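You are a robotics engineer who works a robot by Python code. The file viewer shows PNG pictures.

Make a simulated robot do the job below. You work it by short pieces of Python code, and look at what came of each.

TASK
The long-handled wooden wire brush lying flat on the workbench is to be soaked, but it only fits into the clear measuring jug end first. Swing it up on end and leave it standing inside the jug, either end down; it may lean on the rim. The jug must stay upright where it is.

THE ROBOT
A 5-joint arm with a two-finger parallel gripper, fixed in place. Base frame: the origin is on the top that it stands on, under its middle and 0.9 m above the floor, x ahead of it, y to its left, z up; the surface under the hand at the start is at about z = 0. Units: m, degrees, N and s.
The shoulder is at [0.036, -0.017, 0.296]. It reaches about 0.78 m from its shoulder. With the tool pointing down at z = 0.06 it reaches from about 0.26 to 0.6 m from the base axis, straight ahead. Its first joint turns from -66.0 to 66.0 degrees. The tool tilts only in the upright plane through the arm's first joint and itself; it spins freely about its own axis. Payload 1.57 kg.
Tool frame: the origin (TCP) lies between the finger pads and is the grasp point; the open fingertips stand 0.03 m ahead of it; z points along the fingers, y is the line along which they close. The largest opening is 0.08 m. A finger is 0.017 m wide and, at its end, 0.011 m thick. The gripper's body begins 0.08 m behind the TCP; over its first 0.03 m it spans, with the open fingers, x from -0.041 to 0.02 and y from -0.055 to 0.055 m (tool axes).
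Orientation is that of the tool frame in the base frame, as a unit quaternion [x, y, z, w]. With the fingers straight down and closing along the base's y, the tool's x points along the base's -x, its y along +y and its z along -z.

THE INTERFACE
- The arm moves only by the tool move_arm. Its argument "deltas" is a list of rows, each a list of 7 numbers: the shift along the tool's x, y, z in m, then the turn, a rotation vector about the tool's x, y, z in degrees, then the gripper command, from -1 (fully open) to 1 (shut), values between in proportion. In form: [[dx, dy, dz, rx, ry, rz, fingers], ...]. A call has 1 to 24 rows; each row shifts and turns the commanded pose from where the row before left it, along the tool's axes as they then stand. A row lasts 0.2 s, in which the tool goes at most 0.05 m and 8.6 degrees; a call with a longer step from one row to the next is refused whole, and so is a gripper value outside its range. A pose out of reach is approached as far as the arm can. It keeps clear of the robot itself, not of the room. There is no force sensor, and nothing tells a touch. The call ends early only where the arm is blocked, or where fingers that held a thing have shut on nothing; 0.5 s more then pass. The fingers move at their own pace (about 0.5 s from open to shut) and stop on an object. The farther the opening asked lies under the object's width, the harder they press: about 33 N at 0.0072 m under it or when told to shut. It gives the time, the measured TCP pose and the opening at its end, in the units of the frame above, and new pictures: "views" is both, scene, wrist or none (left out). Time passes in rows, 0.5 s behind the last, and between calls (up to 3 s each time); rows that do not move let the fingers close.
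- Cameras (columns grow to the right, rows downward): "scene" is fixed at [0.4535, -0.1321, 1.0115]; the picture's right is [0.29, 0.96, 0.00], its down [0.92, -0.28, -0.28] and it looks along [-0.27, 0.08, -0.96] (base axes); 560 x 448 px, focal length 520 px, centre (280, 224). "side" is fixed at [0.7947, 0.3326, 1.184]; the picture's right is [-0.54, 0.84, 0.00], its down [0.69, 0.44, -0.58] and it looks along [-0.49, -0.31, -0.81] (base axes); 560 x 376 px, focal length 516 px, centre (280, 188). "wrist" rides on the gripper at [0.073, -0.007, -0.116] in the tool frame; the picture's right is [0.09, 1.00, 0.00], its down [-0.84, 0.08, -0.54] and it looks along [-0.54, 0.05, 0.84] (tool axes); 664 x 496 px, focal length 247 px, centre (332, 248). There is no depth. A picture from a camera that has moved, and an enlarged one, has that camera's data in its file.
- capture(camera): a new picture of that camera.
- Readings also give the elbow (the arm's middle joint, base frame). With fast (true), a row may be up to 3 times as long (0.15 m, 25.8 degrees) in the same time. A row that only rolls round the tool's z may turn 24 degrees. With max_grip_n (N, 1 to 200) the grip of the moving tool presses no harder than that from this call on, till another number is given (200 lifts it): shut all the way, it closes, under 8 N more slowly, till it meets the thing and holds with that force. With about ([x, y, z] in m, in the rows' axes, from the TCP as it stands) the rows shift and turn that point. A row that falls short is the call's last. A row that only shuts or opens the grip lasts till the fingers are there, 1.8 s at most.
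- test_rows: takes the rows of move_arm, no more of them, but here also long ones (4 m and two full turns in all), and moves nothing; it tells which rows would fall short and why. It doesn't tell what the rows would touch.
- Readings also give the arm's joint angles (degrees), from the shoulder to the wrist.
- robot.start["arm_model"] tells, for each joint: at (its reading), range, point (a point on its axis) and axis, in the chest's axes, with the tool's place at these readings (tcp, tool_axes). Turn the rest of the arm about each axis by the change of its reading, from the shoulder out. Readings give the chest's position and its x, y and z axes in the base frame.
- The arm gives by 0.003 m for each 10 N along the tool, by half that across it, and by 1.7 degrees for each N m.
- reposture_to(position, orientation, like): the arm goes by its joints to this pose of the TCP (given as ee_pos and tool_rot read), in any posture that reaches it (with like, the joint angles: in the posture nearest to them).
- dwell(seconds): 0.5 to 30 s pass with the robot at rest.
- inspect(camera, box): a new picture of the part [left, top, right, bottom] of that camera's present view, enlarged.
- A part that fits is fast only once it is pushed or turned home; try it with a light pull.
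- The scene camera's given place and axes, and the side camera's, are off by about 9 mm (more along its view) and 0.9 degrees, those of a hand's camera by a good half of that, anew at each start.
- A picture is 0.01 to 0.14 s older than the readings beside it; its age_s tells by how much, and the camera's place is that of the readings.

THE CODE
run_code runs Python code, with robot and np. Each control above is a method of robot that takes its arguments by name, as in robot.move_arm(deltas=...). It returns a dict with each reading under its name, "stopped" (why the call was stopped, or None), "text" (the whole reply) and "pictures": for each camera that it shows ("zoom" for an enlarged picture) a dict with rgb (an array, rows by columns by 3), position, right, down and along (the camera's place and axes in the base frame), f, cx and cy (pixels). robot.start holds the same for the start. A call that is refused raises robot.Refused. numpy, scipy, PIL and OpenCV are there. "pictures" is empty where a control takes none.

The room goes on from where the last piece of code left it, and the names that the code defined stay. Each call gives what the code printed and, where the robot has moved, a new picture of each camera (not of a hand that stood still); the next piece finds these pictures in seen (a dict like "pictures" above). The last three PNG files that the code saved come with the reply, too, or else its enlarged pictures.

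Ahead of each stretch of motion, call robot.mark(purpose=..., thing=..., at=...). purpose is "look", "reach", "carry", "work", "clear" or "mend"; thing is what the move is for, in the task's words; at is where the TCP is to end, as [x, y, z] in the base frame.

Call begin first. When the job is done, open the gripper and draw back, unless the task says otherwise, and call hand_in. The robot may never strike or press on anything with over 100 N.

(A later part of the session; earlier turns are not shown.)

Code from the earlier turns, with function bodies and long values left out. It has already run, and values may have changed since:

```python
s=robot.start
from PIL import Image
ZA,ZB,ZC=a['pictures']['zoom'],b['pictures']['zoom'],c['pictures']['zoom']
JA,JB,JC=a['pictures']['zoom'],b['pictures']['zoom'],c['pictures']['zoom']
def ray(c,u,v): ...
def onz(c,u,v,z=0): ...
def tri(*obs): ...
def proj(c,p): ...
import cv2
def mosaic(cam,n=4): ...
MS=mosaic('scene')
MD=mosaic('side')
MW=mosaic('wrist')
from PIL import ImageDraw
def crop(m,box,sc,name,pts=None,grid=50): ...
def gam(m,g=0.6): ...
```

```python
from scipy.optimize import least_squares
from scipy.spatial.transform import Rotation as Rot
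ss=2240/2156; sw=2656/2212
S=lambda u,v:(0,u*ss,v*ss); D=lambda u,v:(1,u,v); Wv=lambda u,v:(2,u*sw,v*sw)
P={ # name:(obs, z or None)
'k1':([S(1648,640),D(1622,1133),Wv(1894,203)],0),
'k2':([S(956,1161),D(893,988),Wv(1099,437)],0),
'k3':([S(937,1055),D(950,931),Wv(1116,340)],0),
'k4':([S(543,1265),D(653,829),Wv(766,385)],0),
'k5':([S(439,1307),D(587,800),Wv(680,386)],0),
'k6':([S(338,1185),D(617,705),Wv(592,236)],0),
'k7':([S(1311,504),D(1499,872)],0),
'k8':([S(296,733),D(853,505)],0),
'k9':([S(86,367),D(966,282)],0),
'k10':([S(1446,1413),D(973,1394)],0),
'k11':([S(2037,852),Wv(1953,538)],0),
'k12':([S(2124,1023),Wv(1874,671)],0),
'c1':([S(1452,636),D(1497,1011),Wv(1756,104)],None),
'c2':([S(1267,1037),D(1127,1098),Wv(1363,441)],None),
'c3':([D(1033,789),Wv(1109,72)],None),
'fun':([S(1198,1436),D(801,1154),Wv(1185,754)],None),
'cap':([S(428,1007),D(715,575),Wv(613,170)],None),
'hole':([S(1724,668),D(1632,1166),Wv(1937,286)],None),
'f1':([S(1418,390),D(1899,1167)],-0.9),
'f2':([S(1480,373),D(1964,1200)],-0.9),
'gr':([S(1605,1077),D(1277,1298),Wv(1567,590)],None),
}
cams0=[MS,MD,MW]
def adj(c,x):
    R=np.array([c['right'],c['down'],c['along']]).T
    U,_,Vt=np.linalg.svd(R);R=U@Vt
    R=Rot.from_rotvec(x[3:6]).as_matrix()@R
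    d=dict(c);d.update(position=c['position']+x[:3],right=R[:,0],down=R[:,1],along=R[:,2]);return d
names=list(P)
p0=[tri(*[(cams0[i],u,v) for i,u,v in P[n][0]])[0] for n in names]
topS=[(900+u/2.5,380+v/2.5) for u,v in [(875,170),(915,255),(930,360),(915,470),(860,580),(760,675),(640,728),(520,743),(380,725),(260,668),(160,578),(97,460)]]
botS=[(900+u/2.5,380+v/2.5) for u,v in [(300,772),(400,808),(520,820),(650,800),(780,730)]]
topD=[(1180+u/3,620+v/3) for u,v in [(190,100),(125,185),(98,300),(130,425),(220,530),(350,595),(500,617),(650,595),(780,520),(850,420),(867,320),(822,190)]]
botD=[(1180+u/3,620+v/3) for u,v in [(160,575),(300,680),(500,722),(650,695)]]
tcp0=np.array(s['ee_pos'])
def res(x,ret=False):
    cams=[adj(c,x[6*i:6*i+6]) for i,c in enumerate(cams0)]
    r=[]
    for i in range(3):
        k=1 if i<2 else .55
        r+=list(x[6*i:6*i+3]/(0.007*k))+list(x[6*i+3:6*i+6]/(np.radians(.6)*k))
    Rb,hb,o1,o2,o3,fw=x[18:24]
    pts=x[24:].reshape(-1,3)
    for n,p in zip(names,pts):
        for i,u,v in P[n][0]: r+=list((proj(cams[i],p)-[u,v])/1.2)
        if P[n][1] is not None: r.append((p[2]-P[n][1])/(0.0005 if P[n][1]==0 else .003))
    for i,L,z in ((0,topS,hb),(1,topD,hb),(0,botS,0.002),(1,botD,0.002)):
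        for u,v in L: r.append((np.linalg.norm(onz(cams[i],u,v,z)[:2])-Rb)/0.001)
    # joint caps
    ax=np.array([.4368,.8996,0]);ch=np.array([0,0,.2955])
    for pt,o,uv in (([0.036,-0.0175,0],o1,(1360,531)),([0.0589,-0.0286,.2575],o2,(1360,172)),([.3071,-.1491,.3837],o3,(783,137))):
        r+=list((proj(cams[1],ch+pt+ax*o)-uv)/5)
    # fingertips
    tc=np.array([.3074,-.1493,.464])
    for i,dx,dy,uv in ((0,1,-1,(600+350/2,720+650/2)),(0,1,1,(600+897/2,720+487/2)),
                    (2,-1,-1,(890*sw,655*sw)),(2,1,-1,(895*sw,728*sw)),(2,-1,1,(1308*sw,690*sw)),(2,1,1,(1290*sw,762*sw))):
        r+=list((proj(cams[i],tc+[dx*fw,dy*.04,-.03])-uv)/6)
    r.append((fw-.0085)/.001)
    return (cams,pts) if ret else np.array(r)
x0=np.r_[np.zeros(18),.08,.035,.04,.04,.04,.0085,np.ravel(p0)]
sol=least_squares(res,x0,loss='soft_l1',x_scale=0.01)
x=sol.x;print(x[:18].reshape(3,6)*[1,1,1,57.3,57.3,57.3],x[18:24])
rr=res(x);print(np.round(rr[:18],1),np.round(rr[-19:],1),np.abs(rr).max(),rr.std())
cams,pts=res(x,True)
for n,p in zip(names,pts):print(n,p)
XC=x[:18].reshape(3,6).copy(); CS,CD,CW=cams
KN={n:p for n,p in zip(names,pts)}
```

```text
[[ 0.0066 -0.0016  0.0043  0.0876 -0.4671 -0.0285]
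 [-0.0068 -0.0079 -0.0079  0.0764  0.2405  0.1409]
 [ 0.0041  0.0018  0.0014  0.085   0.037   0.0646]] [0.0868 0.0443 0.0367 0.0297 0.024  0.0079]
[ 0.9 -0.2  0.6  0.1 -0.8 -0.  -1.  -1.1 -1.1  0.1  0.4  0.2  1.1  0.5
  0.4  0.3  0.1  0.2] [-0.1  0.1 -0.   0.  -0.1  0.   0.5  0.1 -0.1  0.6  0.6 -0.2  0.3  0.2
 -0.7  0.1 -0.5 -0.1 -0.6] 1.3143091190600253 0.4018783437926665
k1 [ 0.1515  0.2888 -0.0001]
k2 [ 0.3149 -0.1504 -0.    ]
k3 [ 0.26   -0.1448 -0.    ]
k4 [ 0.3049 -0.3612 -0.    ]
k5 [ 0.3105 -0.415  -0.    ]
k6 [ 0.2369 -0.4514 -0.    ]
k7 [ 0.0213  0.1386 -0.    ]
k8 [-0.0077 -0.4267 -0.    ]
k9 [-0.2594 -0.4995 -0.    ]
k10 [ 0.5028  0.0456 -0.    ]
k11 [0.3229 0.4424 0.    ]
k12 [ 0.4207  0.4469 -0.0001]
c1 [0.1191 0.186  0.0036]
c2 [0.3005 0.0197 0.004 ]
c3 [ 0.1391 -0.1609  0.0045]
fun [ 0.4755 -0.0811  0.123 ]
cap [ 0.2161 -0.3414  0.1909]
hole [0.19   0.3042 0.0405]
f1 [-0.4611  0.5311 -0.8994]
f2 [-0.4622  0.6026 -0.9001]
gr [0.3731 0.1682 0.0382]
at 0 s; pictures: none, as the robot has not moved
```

```python
za,zb,zc=[adj(c,XC[i]) for i,c in enumerate((ZA,ZB,ZC))]
ja,jb,jc=[adj(c,XC[i]) for i,c in enumerate((JA,JB,JC))]
print('hole',tri((za,440,70),(zb,508.5,195),(zc,596.5,140)))
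print('head tip',tri((za,107,397),(zb,45,160),(zc,69,335)))
print('handle tip',tri((za,456,57),(zb,530,202),(zc,619,126)))
# jug circles
rimA=[(240,69),(300,82),(352,125),(385,190),(391,240),(370,310),(305,371),(215,396),(140,378),(88,325),(68,260)]
rimB=[(156,140),(170,180),(210,208),(250,215),(310,202),(355,170),(379,120),(365,70)]
rimC=[(400,130),(445,185),(469,260),(460,325),(410,388),(320,418),(230,392),(170,325),(145,250)]
def fitc(L,x0):
    def f(x): return [np.linalg.norm(onz(c,u,v,x[2])[:2]-x[:2])-x[3] for c,pp in L for u,v in pp]
    so=least_squares(f,x0);return so.x,np.abs(so.fun).max()
print('rim',fitc([(ja,rimA),(jb,rimB),(jc,rimC)],[.35,-.26,.14,.06]))
bA=[(290,141),(225,160),(180,215),(175,275),(200,330),(260,368),(350,158)]
bB=[(310,184),(260,198),(225,250),(360,200),(387,245),(240,300)]
bC=[(273,170),(290,110),(292,235),(340,282),(400,296),(450,272)]
print('bottom',fitc([(ja,bA),(jb,bB),(jc,bC)],[.35,-.26,.01,.05]))
print('spout',tri((ja,62,140),(jb,248,17),(jc,148,96)))
print('handle end',tri((ja,478,360),(jb,294,306),(jc,497,440)))
# bench edges
e=[onz(CD,517,185),onz(CD,608,1500),onz(CS,0,1104*ss),onz(CS,1080*ss,1724*ss)]
print(np.array(e))
e2=[onz(CS,367*ss,0),onz(CS,2156*ss,850*ss)];print(np.array(e2))
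# ortho views of the brush
def ortho(c,o,ex,ey,W,H,res):
    X,Y=np.meshgrid(np.arange(W),np.arange(H))
    p=o+X[...,None]*res*ex+Y[...,None]*res*ey
    uv=proj(c,p).astype(np.float32)-0.5
    return cv2.remap(c['rgb'],uv[...,0],uv[...,1],cv2.INTER_CUBIC)
im=ortho(CS,np.array([-.15,-.6,0]),np.array([0,1,0]),np.array([1,0,0]),1200,900,.001)
Image.fromarray(im).save('a.png')
```

```text
hole (array([0.19  , 0.3045, 0.0402]), array([0.0003, 0.0002, 0.0002]))
head tip (array([0.3048, 0.0768, 0.026 ]), array([0.0008, 0.0002, 0.0009]))
handle tip (array([0.1838, 0.3169, 0.0347]), array([0.0009, 0.0011, 0.0009]))
rim (array([ 0.3527, -0.2596,  0.1438,  0.0594]), np.float64(0.0017489593036313159))
bottom (array([ 0.3529, -0.2586,  0.0051,  0.0477]), np.float64(0.002186171001843297))
spout (array([ 0.3033, -0.3114,  0.1434]), array([0.0008, 0.002 , 0.0013]))
handle end (array([ 0.4238, -0.1874,  0.1188]), array([0.002 , 0.0007, 0.0024]))
[[-0.1477 -0.8988  0.    ]
 [ 0.6616 -0.0905  0.    ]
 [ 0.1466 -0.608   0.    ]
 [ 0.5856 -0.1666  0.    ]]
[[-0.4571 -0.2989  0.    ]
 [ 0.3403  0.5031  0.    ]]
at 0 s; pictures: a.png
```

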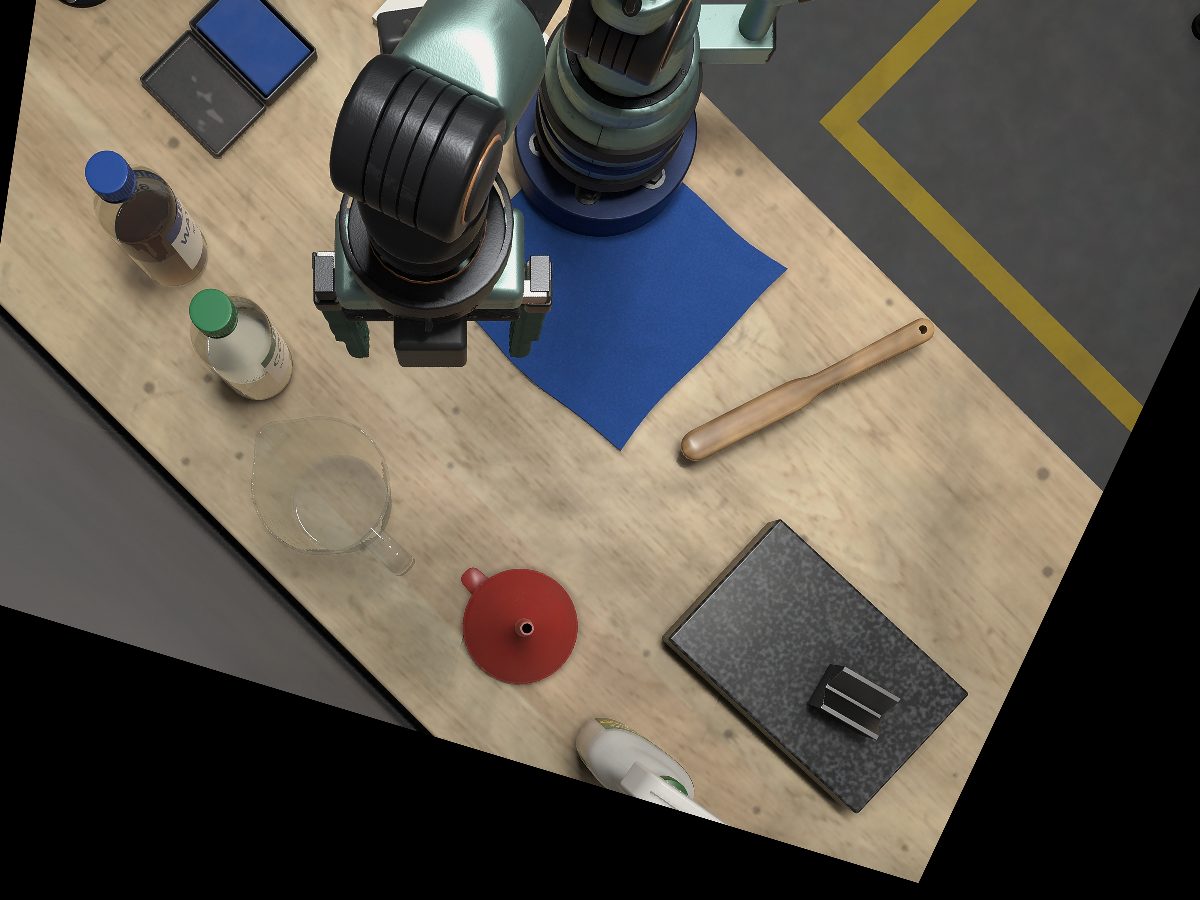

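```python
H0=np.array([.3048,.0768,0]);H1=np.array([.19,.3045,0])
ub=(H1-H0)/np.linalg.norm(H1-H0);nb=np.array([ub[1],-ub[0],0]);print(ub,nb,np.degrees(np.arctan2(ub[1],ub[0])))
def brushview(cs,z,name):
    ims=[]
    for c in cs:
        im=ortho(c,H0-0.015*ub-0.035*nb+[0,0,z],ub,nb,1200,280,.00025).copy()
        for k in range(0,28):
            X=int((0.015+k*.01)/.00025);cv2.line(im,(X,136),(X,144),(255,0,0),1)
            if k%5==0: cv2.putText(im,str(k),(X,20),0,.5,(255,0,0))
        for k in(-1,0,1):
            for X in range(0,1200,10): im[140+40*k,X:X+2]=(0,0,255)
        ims.append(im)
    Image.fromarray(np.vstack(ims)).save(name)
brushview((za,zb,zc),.032,'a.png')
# wall: skirting corner seen in the side picture
print(onz(CD,608,103,-.9),onz(CD,612,168,-.9),onz(CD,1400,0,-.9))
print('pole',tri((CS,1318*ss,183*ss),(CD,1582,598)))
print('spray top',tri((CS,1500*ss,1650*ss),(CD,770,1305)))
```

```text
[-0.4502  0.8929  0.    ] [0.8929 0.4502 0.    ] 116.75596941307907
[-1.0924 -1.8508 -0.9   ] [-0.974  -1.7396 -0.9   ] [-2.0239 -0.9227 -0.9   ]
pole (array([-0.0278,  0.13  ,  0.2317]), array([0.0006, 0.0006]))
spray top (array([ 0.5771, -0.0043,  0.2321]), array([0.0005, 0.0005]))
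at 0 s; pictures: a.png
```

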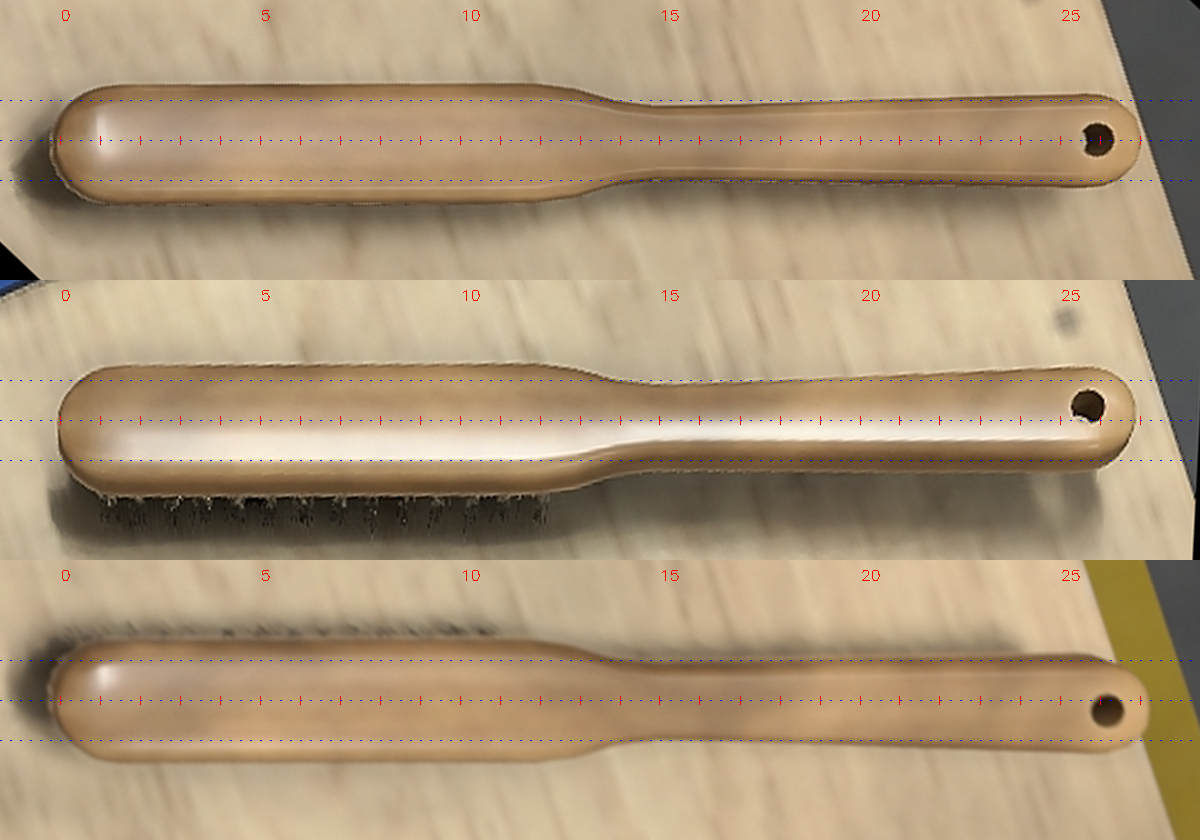

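```python
AM=s['arm_model'];CH=np.array([0,0,.2953])
def FK(q):
    p=np.array(AM['tcp'],float);R=np.array([[-1,0,0],[0,1,0],[0,0,-1.]])
    for j in (6,5,3,1,0):
        ax=np.array(AM['axis'][j],float);ax/=np.linalg.norm(ax);o=np.array(AM['point'][j])
        M=Rot.from_rotvec(ax*np.radians(q[j]-AM['at'][j])).as_matrix()
        p=o+M@(p-o);R=M@R
    return p+CH,R
def ori(p,pitch,q7):
    # pitch: degrees below horizontal (90 = down)
    az=np.degrees(np.arctan2(p[1],p[0]))
    return (Rot.from_euler('z',az,degrees=True)*Rot.from_euler('y',90+pitch,degrees=True)*Rot.from_euler('z',q7,degrees=True)).as_matrix()
def IK(p,pitch,q7):
    az=np.degrees(np.arctan2(p[1],p[0]))
    mk=lambda x:[-az,x[0],0,x[1],0,90+pitch-x[0]-x[1],q7]
    so=least_squares(lambda x:FK(mk(x))[0]-p,[20,110])
    return np.array(mk(so.x)),np.linalg.norm(so.fun)
print(ori(tcp0,90,-25.9),IK(tcp0,90,-25.9))
SG=.195
G=H0+SG*ub+[0,0,.036]
q7g=180-116.76+np.degrees(np.arctan2(G[1],G[0]))
print(G,q7g,ori(G,90,q7g),IK(G,90,q7g))
J=np.array([.3528,-.259,0]);er=J/np.linalg.norm(J);et=np.array([-er[1],er[0],0])
# brush surface points in the tool frame (x along handle, z to the bristles)
def brushpts(zt=.036):
    L=[]
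    for sx in np.arange(-.001,.2685,.002):
        w=np.interp(sx,[-.001,.002,.007,.014,.12,.148,.257,.264,.268],[.002,.008,.0125,.0147,.0147,.009,.0115,.009,.002])
        zc_=np.interp(sx,[0,.14,.268],[.029,.029,.033]);t=.008
        for y in np.linspace(-w,w,5):
            for z in(zc_-t,zc_,zc_+t): L.append([sx-SG,y,zt-z])
        if .009<sx<.122:
            for y in(-.011,0,.011): L.append([sx-SG,y,zt])
    return np.array(L)
BP=brushpts()
def clear(p,R,B=None):
    B=BP if B is None else B
    w=p+B@R.T; r=np.linalg.norm(w[:,:2]-J[:2],axis=1)
    rin=np.interp(w[:,2],[.005,.144],[.0477,.058])
    d=np.where(w[:,2]<.144,rin-r,np.hypot(r-.059,w[:,2]-.144)-.001)
    lo=w[:,2]<.06
    return (d[lo].min() if lo.any() else 9),d[~lo].min(),w[:,2].min()
for pitch,q7 in [(0,160),(10,160),(15,160),(15,165),(18,160),(20,172),(12,157)]:
    # handle 4 mm from the rim
    best=None
    for k in np.arange(0,.09,.001):
        p=J+[0,0,.19]
        for _ in range(4):
            R=ori(p,pitch,q7);h=R[:,0]*[1,1,0];h/=np.linalg.norm(h)
            p=J+h*k+[0,0,p[2]];p[2]+=.006-clear(p,R)[2]
        c_=clear(p,R)
        if c_[1]>.004 and c_[0]>0: best=(p.copy(),R,c_)
    p,R,c_=best
    print(pitch,q7,p,np.round(c_,4),'lean',np.degrees(np.arccos(R[2,0])).round(1),'az',np.degrees(np.arctan2(R[1,0],R[0,0])).round(1),IK(p,pitch,q7)[0].round(1))
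    for back in(.03,.06): print('   back',IK(p-R[:,2]*back,pitch,q7)[0].round(1))
for z in(.36,.3,.25):
    for pitch in(0,10,15):
        p=J+er*(.19*np.sin(np.radians(pitch))-.012)+[0,0,z];print(z,pitch,IK(p,pitch,170)[0].round(1))
```

```text
[[-1.      0.0002  0.    ]
 [ 0.0002  1.     -0.    ]
 [-0.     -0.     -1.    ]] (array([ 25.9134,   0.5241,   0.    ,  69.4231,   0.    , 110.0529,
       -25.9   ]), np.float64(1.777869072291899e-05))
[0.217  0.2509 0.036 ] 112.38472064287365 [[-0.4503  0.8929  0.    ]
 [ 0.8929  0.4503  0.    ]
 [ 0.      0.     -1.    ]] (array([-49.1447,  27.2998,   0.    , 127.0498,   0.    ,  25.6504,
       112.3847]), np.float64(3.9928996932997826e-05))
0 160 [ 0.3784 -0.2137  0.1909] [0.0066 0.0044 0.006 ] lean 20.0 az 60.5 [ 29.5  34.6   0.  147.3   0.  -91.9 160. ]
   back [ 29.5  34.6   0.  153.    0.  -97.6 160. ]
   back [  29.5   36.     0.   158.2    0.  -104.2  160. ]
10 160 [ 0.3919 -0.2329  0.1907] [0.0076 0.0047 0.006 ] lean 22.3 az 33.8 [ 30.7  23.9   0.  145.7   0.  -69.6 160. ]
   back [ 30.7  19.8   0.  152.3   0.  -72.2 160. ]
   back [ 30.7  15.6   0.  158.9   0.  -74.5 160. ]
15 160 [ 0.3977 -0.2394  0.1884] [0.009  0.0046 0.006 ] lean 24.8 az 23.5 [ 31.   20.3   0.  144.    0.  -59.3 160. ]
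   back [ 31.   14.7   0.  150.7   0.  -60.4 160. ]
   back [ 31.    8.3   0.  157.4   0.  -60.7 160. ]
15 165 [ 0.3955 -0.2485  0.1933] [0.0149 0.0041 0.006 ] lean 21.1 az 13.9 [ 32.1  19.2   0.  143.6   0.  -57.8 165. ]
   back [ 32.1  13.4   0.  150.3   0.  -58.8 165. ]
   back [ 32.1   6.9   0.  157.    0.  -58.8 165. ]
18 160 [ 0.4012 -0.2428  0.1869] [0.0063 0.0046 0.006 ] lean 26.7 az 18.5 [ 31.2  18.5   0.  142.7   0.  -53.2 160. ]
   back [ 31.2  12.2   0.  149.4   0.  -53.6 160. ]
   back [ 31.2   5.    0.  156.    0.  -52.9 160. ]
20 172 [ 0.3949 -0.2678  0.1938] [0.016  0.0047 0.006 ] lean 21.5 az -11.8 [ 34.1  16.2   0.  140.8   0.  -46.9 172. ]
   back [ 34.1   9.3   0.  147.3   0.  -46.6 172. ]
   back [ 34.1   1.4   0.  153.8   0.  -45.2 172. ]
12 157 [ 0.396  -0.2301  0.1864] [0.0055 0.004  0.006 ] lean 25.8 az 33.7 [ 30.2  23.3   0.  145.1   0.  -66.4 157. ]
   back [ 30.2  18.7   0.  151.8   0.  -68.5 157. ]
   back [ 30.2  13.7   0.  158.4   0.  -70.2 157. ]
0.36 0 [ 36.3 -21.    0.  153.    0.  -41.9 170. ]
0.36 10 [ 36.3 -17.9   0.  142.1   0.  -24.2 170. ]
0.36 15 [ 36.3 -15.2   0.  136.1   0.  -15.8 170. ]
0.3 0 [ 36.3  -4.2   0.  155.6   0.  -61.4 170. ]
0.3 10 [ 36.3  -6.5   0.  146.6   0.  -40.1 170. ]
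0.3 15 [ 36.3  -5.8   0.  141.1   0.  -30.3 170. ]
0.25 0 [ 36.3  13.4   0.  154.3   0.  -77.7 170. ]
0.25 10 [ 36.3   6.5   0.  147.5   0.  -54.  170. ]
0.25 15 [ 36.3   5.2   0.  142.9   0.  -43.1 170. ]
at 0 s; pictures: none, as the robot has not moved
```

```python
def rows_from(p,R,poses,grips):
    rows=[]
    for (p1,R1),g in zip(poses,grips):
        d=R.T@(p1-p);rv=np.degrees(Rot.from_matrix(R.T@R1).as_rotvec())
        rows.append([*map(float,d),*map(float,rv),float(g)]);p,R=p1,R1
    return rows
def stat(rows):
    r=np.array(rows);return len(rows),np.linalg.norm(r[:,:3],axis=1).max(),np.linalg.norm(r[:,3:6],axis=1).max()
def cyl(p):return np.array([np.hypot(p[0],p[1]),np.arctan2(p[1],p[0]),p[2]])
def cart(c):return np.array([c[0]*np.cos(c[1]),c[0]*np.sin(c[1]),c[2]])
def ease(n,a=.25,b=.25):
    t=np.linspace(0,1,2001);v=np.minimum(1,np.minimum(t/a if a else 1,(1-t)/b if b else 1));S_=np.cumsum(v);S_=(S_-S_[0])/(S_[-1]-S_[0])
    return np.interp(np.arange(1,n+1)/n,t,S_)
def show(r):
    print(r['stopped'],r['time_s'],r['ee_pos'],r['tool_rot'],r['opening'],r['joint angles'])
PG=G+[0,0,.06]
c0,c1=cyl(tcp0),cyl(PG)
poses=[];gr=[]
for u in ease(17):
    c=c0+(c1-c0)*u
    c[1]=c0[1]+(c1[1]-c0[1])*(1-(1-u)**1.35)
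    c[2]=c0[2]+(c1[2]-c0[2])*u**1.4
    p=cart(c);w=(c[1]-c0[1])/(c1[1]-c0[1])
    poses.append((p,ori(p,90,-25.9+(q7g+25.9)*w)));gr.append(-1+.6*min(1,u*1.3))
rows=rows_from(tcp0,Rot.from_quat(s['tool_rot']).as_matrix(),poses,gr)
print(stat(rows));t=robot.test_rows(deltas=rows);print(t['text'])
```

```text
(17, np.float64(0.048443438002980475), np.float64(6.182183679926294))
every row is in reach
at 0 s; pictures: scene, wrist, side
```

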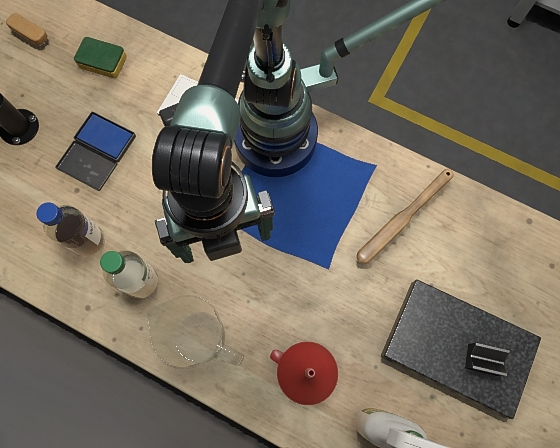

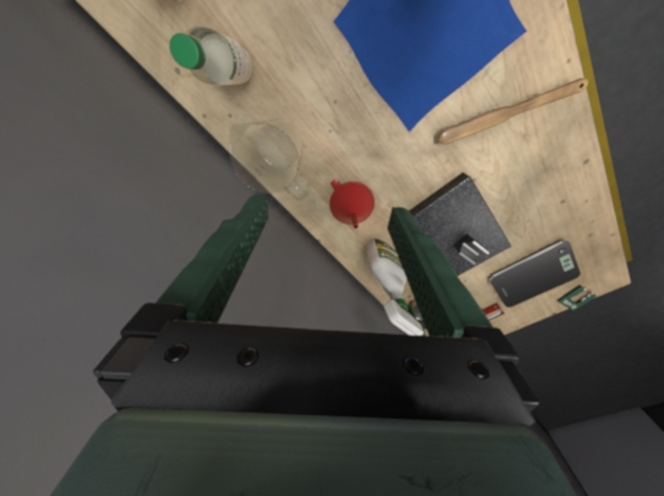

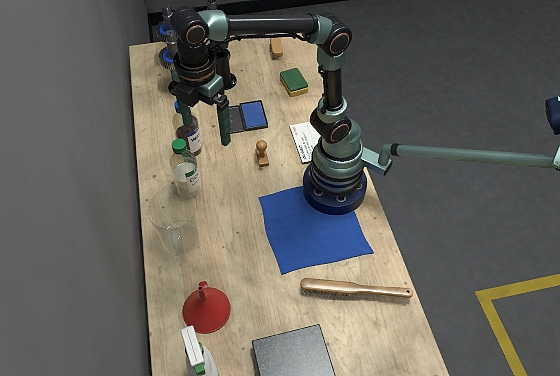

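```python
def P_(p,pitch,q7): p=np.array(p,float);return (p,ori(p,pitch,q7))
F=np.array([0.3977,-0.2394,0.1884]);RF=ori(F,15,160)
key=[poses[3],poses[6],poses[9],poses[12],poses[-1],P_(G,90,q7g),P_(G+[0,0,.08],90,q7g),
 P_(cart([.37,np.radians(42),.22]),75,125),P_(cart([.42,np.radians(30),.33]),50,145),P_(cart([.46,np.radians(10),.39]),28,160),P_(cart([.47,np.radians(-15),.39]),17,168),
 P_(J+er*.037+[0,0,.36],15,168),P_(J+er*.037+et*.02+[0,0,.27],15,168),P_(F,15,160),P_(F+RF[:,0]*.05,17,160),P_(F+RF[:,0]*.11-er*.01,22,160),P_(cart([.42,np.radians(-24),.38]),45,160)]
t=robot.test_rows(deltas=rows_from(tcp0,Rot.from_quat(s['tool_rot']).as_matrix(),key,[-1]*len(key)));print(t['text'])
```

```text
every row is in reach
at 0 s; pictures: scene, wrist, side
```

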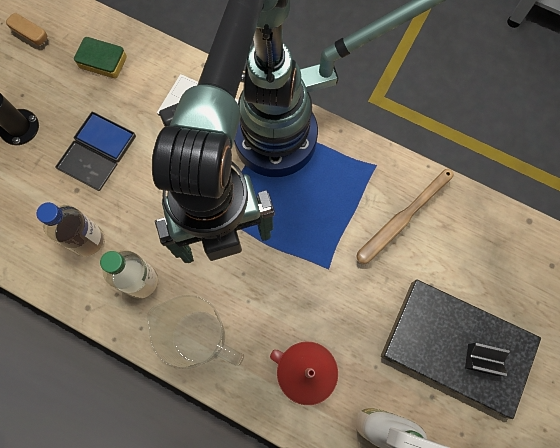

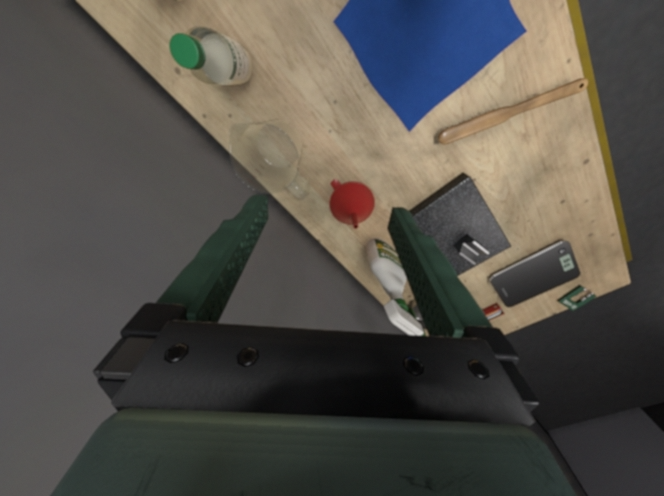

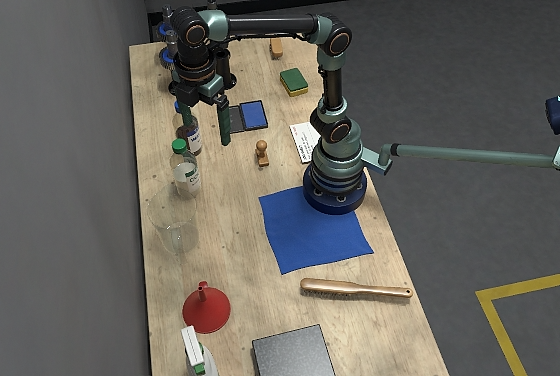

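```python
robot.mark(purpose='reach',thing='wire brush',at=[float(v) for v in G])
r=robot.move_arm(deltas=rows);show(r)
# wrist camera in the tool frame, refined
R0=np.array([[-1,0,0],[0,1,0],[0,0,-1.]]);tc0=np.array([.3074,-.1493,.464])
WT={k:R0.T@(CW[k]-(tc0 if k=='position' else 0)) for k in('position','right','down','along')}
def pose(r):return np.array(r['ee_pos']),Rot.from_quat(r['tool_rot']).as_matrix()
def wcam(pic,p,R):
    d=dict(pic);d.update({k:R@v+(p if k=='position' else 0) for k,v in WT.items()});return d
p,R=pose(r)
z=robot.inspect(camera='wrist',box=[166,60,498,308])['pictures']['zoom']
w1=wcam(z,p,R)
crop(w1,(0,0,664,496),1.6,'a.png',proj(w1,np.array([H0+k*ub+[0,0,.034] for k in np.arange(0,.271,.015)]+[KN['hole']])))
brushview((w1,),.032,'b.png')
```

```text
None 3.9 [0.2162, 0.2512, 0.0946] [0.523, 0.852, -0.001, 0.001] 0.0553 [-49.3, 15.4, 0.0, 127.6, 0.0, 37.1, 112.4]
at 4 s; pictures: scene, wrist, side, a.png, b.png
```

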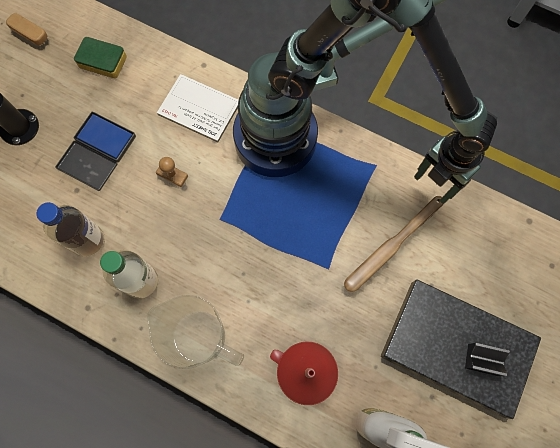

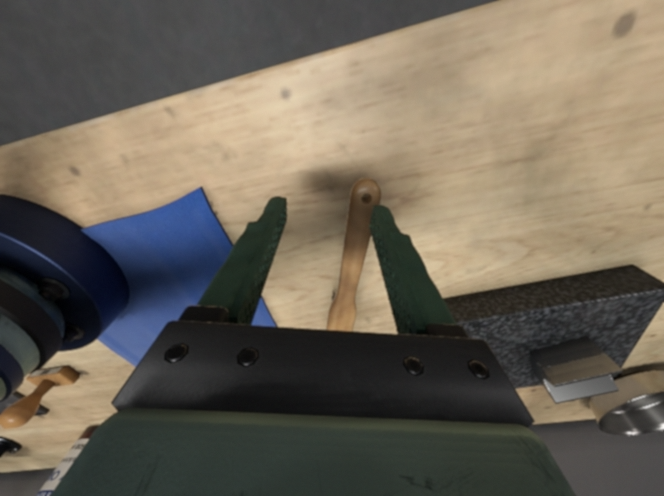

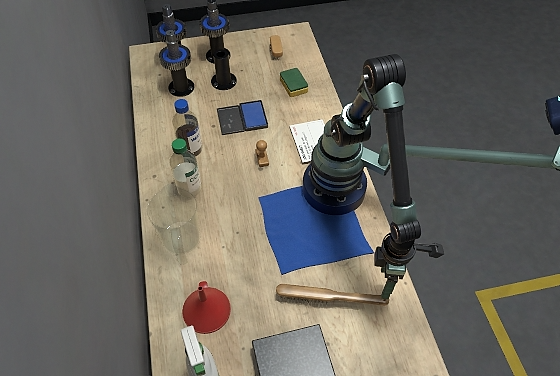

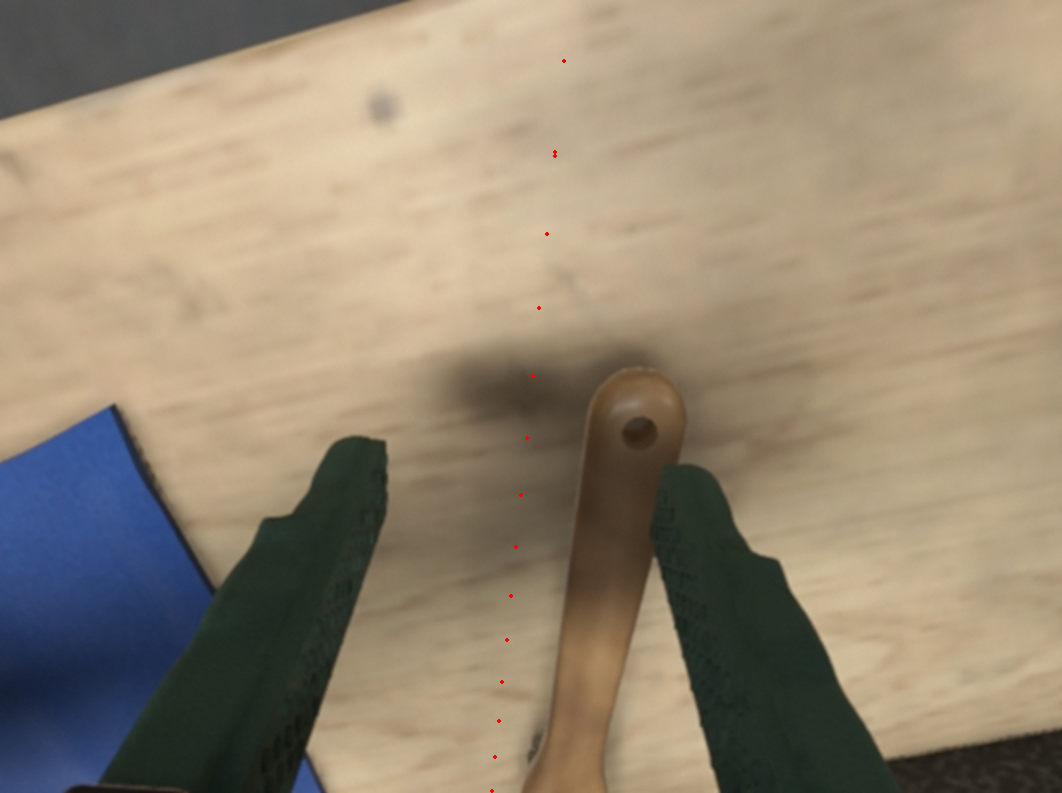

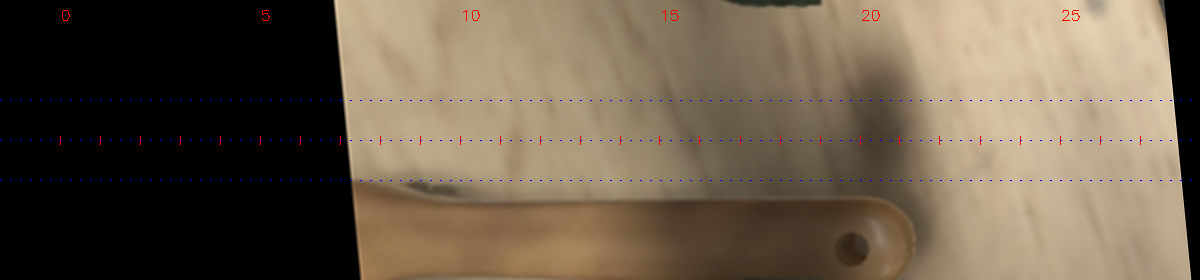

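```python
za=adj(robot.inspect(camera='scene',box=[330,185,460,300])['pictures']['zoom'],XC[0])
zb=adj(robot.inspect(camera='side',box=[268,255,398,335])['pictures']['zoom'],XC[1])
zc=wcam(robot.inspect(camera='wrist',box=[232,160,472,340])['pictures']['zoom'],p,R)
for n,c in zip('abc',(za,zb,zc)): crop(c,(0,0,c['rgb'].shape[1],c['rgb'].shape[0]),2,n+'.png')
print('knot check',onz(w1,383/1.6,106/1.6),KN['k1'],onz(w1,113/1.6,405/1.6,.004),KN['c1'])
```

```text
knot check [0.1534 0.2899 0.    ] [ 0.1515  0.2888 -0.0001] [0.1226 0.1887 0.004 ] [0.1191 0.186  0.0036]
at 4 s; pictures: a.png, b.png, c.png
```

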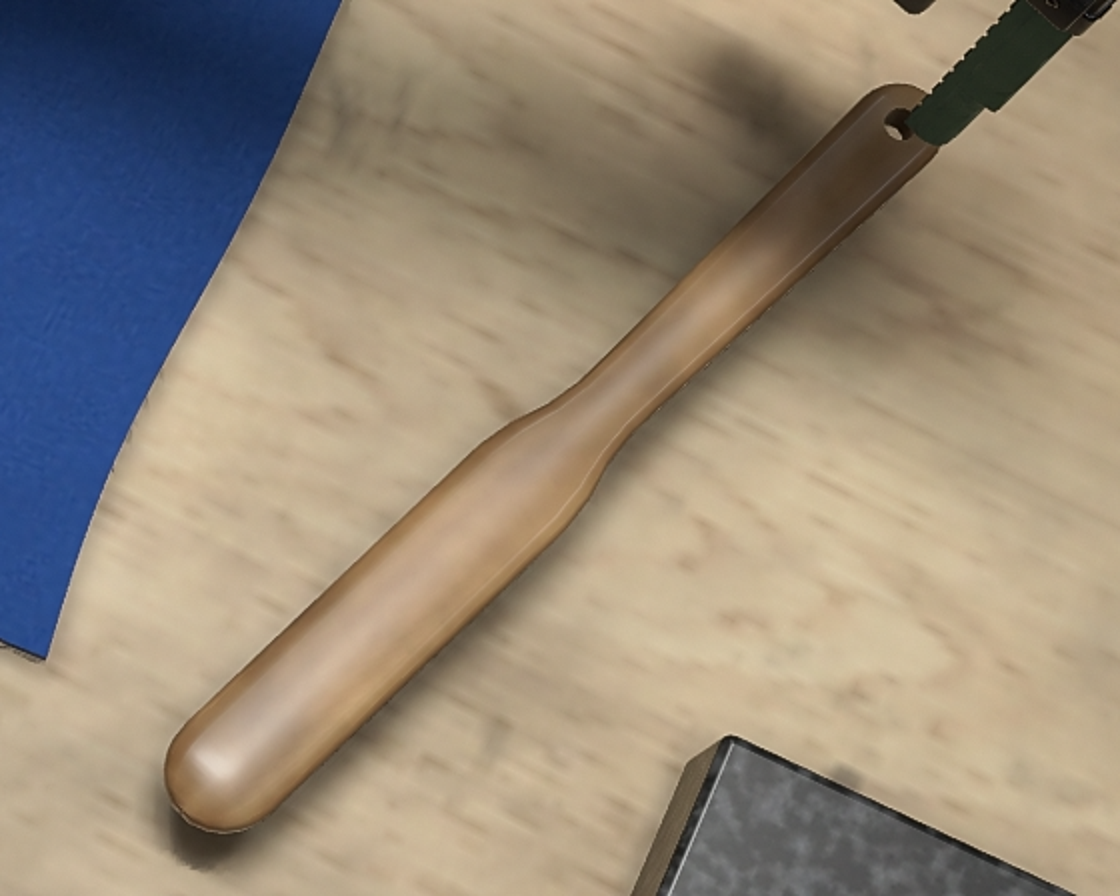

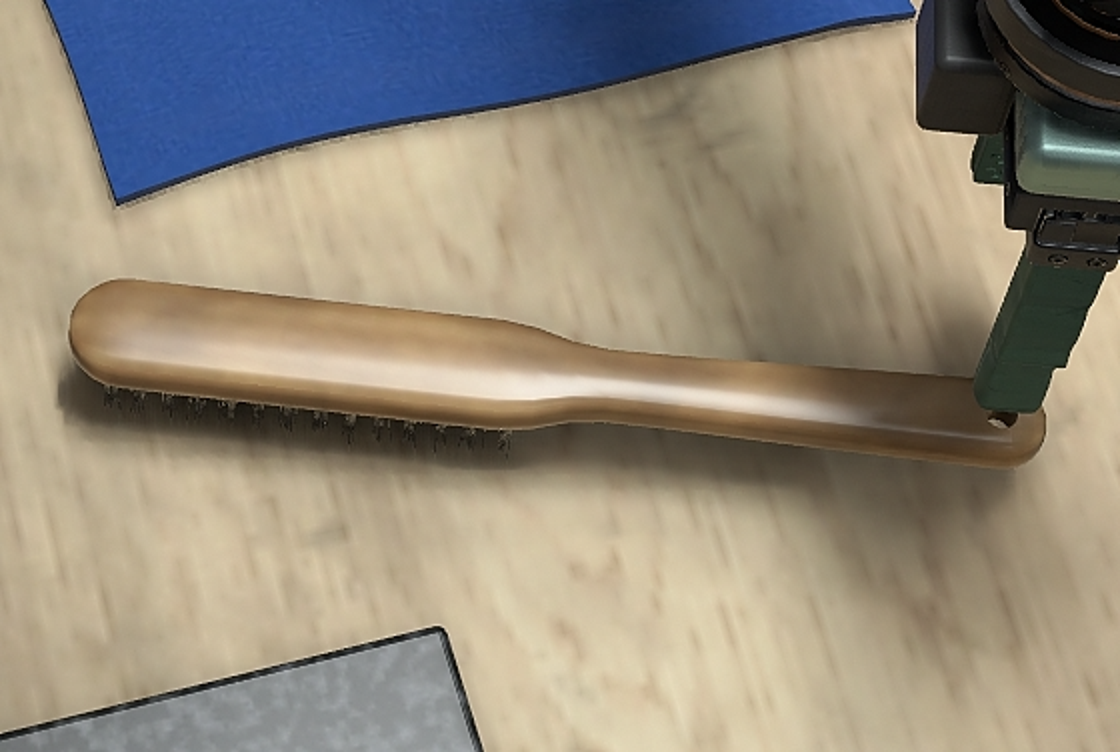

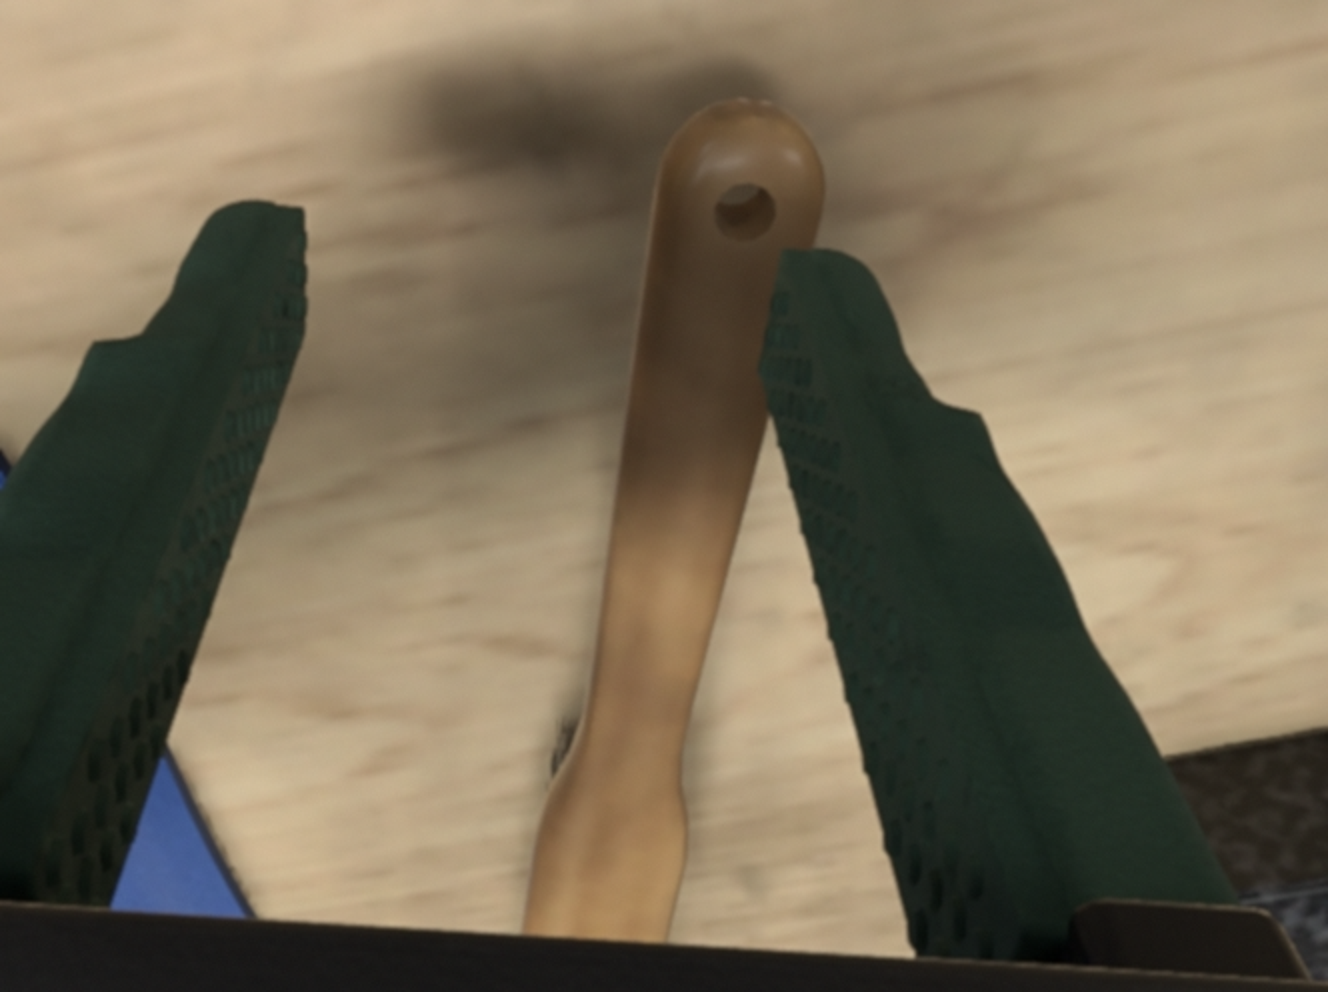

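```python
print(tri((za,899/2,124/2),(zb,1002/2,414/2),(zc,745/2,212/2)),onz(za,899/2,124/2,.0402),onz(zc,745/2,212/2,.0402))
print(tri((za,181/2,813/2),(zb,70/2,328/2)),onz(za,181/2,813/2,.026))
H0old,ubold=H0.copy(),ub.copy()
H0=tri((za,181/2,813/2),(zb,70/2,328/2))[0]*[1,1,0];H1=onz(za,899/2,124/2,.0402)*[1,1,0]
ub=(H1-H0)/np.linalg.norm(H1-H0);nb=np.array([ub[1],-ub[0],0]);azb=np.degrees(np.arctan2(ub[1],ub[0]));print(H0,H1,np.linalg.norm(H1-H0),azb)
brushview((za,zb,zc),.032,'a.png')
```

```text
(array([0.2386, 0.2658, 0.0399]), array([0.0008, 0.0003, 0.0008])) [0.2382 0.2649 0.0402] [0.2391 0.2663 0.0402]
(array([0.3503, 0.0358, 0.0272]), array([0.0002, 0.0002])) [0.3504 0.0359 0.026 ]
[0.3503 0.0358 0.    ] [0.2382 0.2649 0.    ] 0.2550382178186253 116.08286592434324
at 4 s; pictures: a.png
```

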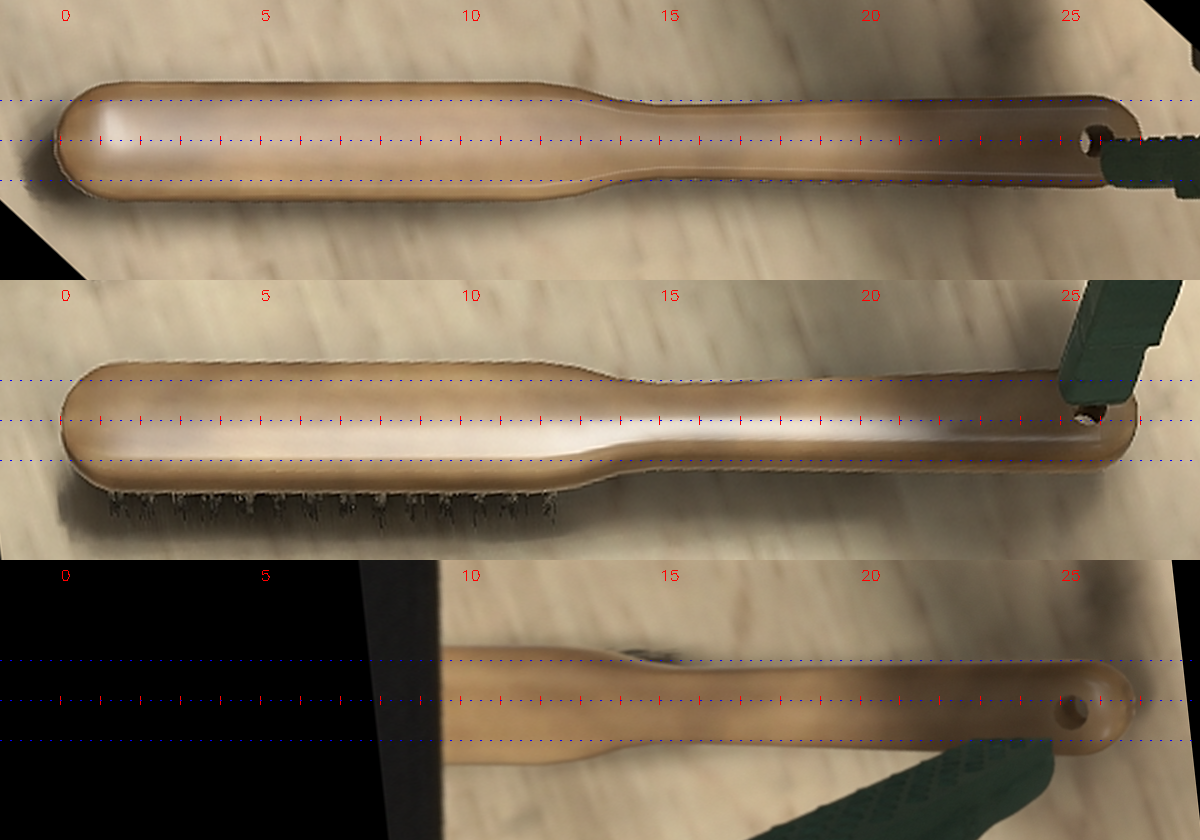

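```python
G=H0+SG*ub+.001*nb+[0,0,.037]
def down(pp): return (pp,ori(pp,90,180-azb+np.degrees(np.arctan2(pp[1],pp[0]))))
p,R=pose(r)
pc=(p+PG)/2
fr=[(.18,.0),(.55,.04),(.88,.17),(1,.42),(1,.72),(1,.93),(1,1)]
poses=[down(np.r_[pc[:2]+(G-pc)[:2]*a,pc[2]+(G-pc)[2]*b]) for a,b in fr]
rows=rows_from(pc,R,poses,[-.4]*len(poses));print(stat(rows),G)
robot.mark(purpose='reach',thing='wire brush',at=[float(v) for v in G])
r=robot.move_arm(deltas=rows);show(r)
```

```text
(7, np.float64(0.023408715580995696), np.float64(0.8454724735414333)) [0.2655 0.2114 0.037 ]
None 5.8 [0.2639, 0.2116, 0.0389] [0.53, 0.848, -0.001, -0.001] 0.0553 [-38.8, 27.8, 0.0, 125.4, 0.0, 26.9, 102.8]
at 6 s; pictures: scene, wrist, side
```

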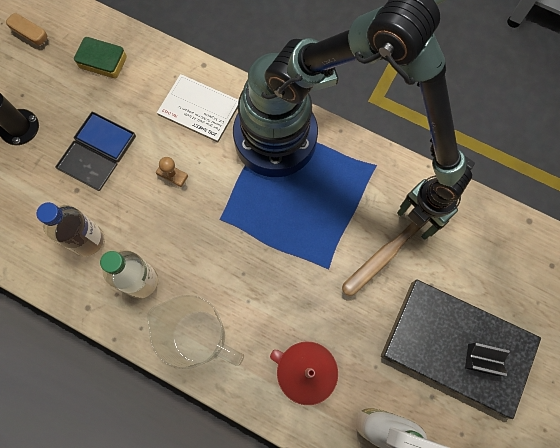

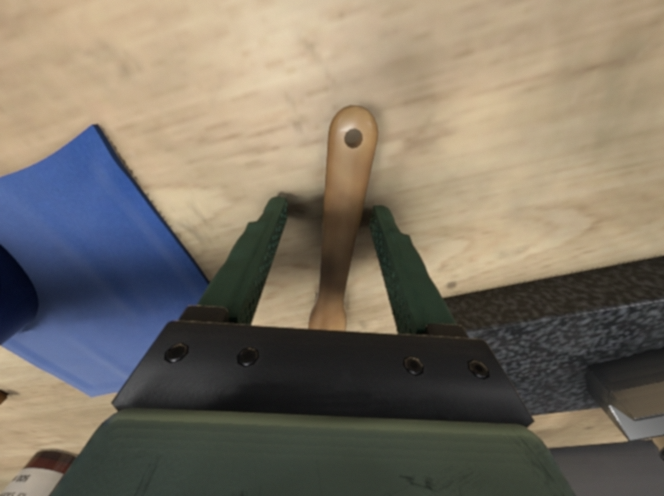

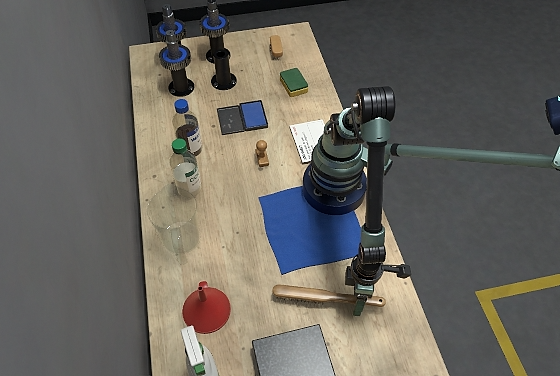

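```python
p,R=pose(r)
ia=robot.inspect(camera='scene',box=[330,185,460,300]);print(ia.get('time_s'),ia.get('ee_pos'))
za=adj(ia['pictures']['zoom'],XC[0])
zb=adj(robot.inspect(camera='side',box=[264,255,394,335])['pictures']['zoom'],XC[1])
zc=wcam(robot.inspect(camera='wrist',box=[172,95,492,335])['pictures']['zoom'],p,R)
brushview((za,zb,zc),.032,'a.png')
crop(zc,(0,0,664,496),2,'b.png',proj(zc,np.array([p+R@[k,0,-.001] for k in np.arange(-.1,.08,.01)])))
print(seen['wrist']['position'],p+R@[.0732,-.0068,-.1186])
```

```text
None None
[0.2284 0.2726 0.1551] [0.226  0.2745 0.1576]
at 6 s; pictures: a.png, b.png
```

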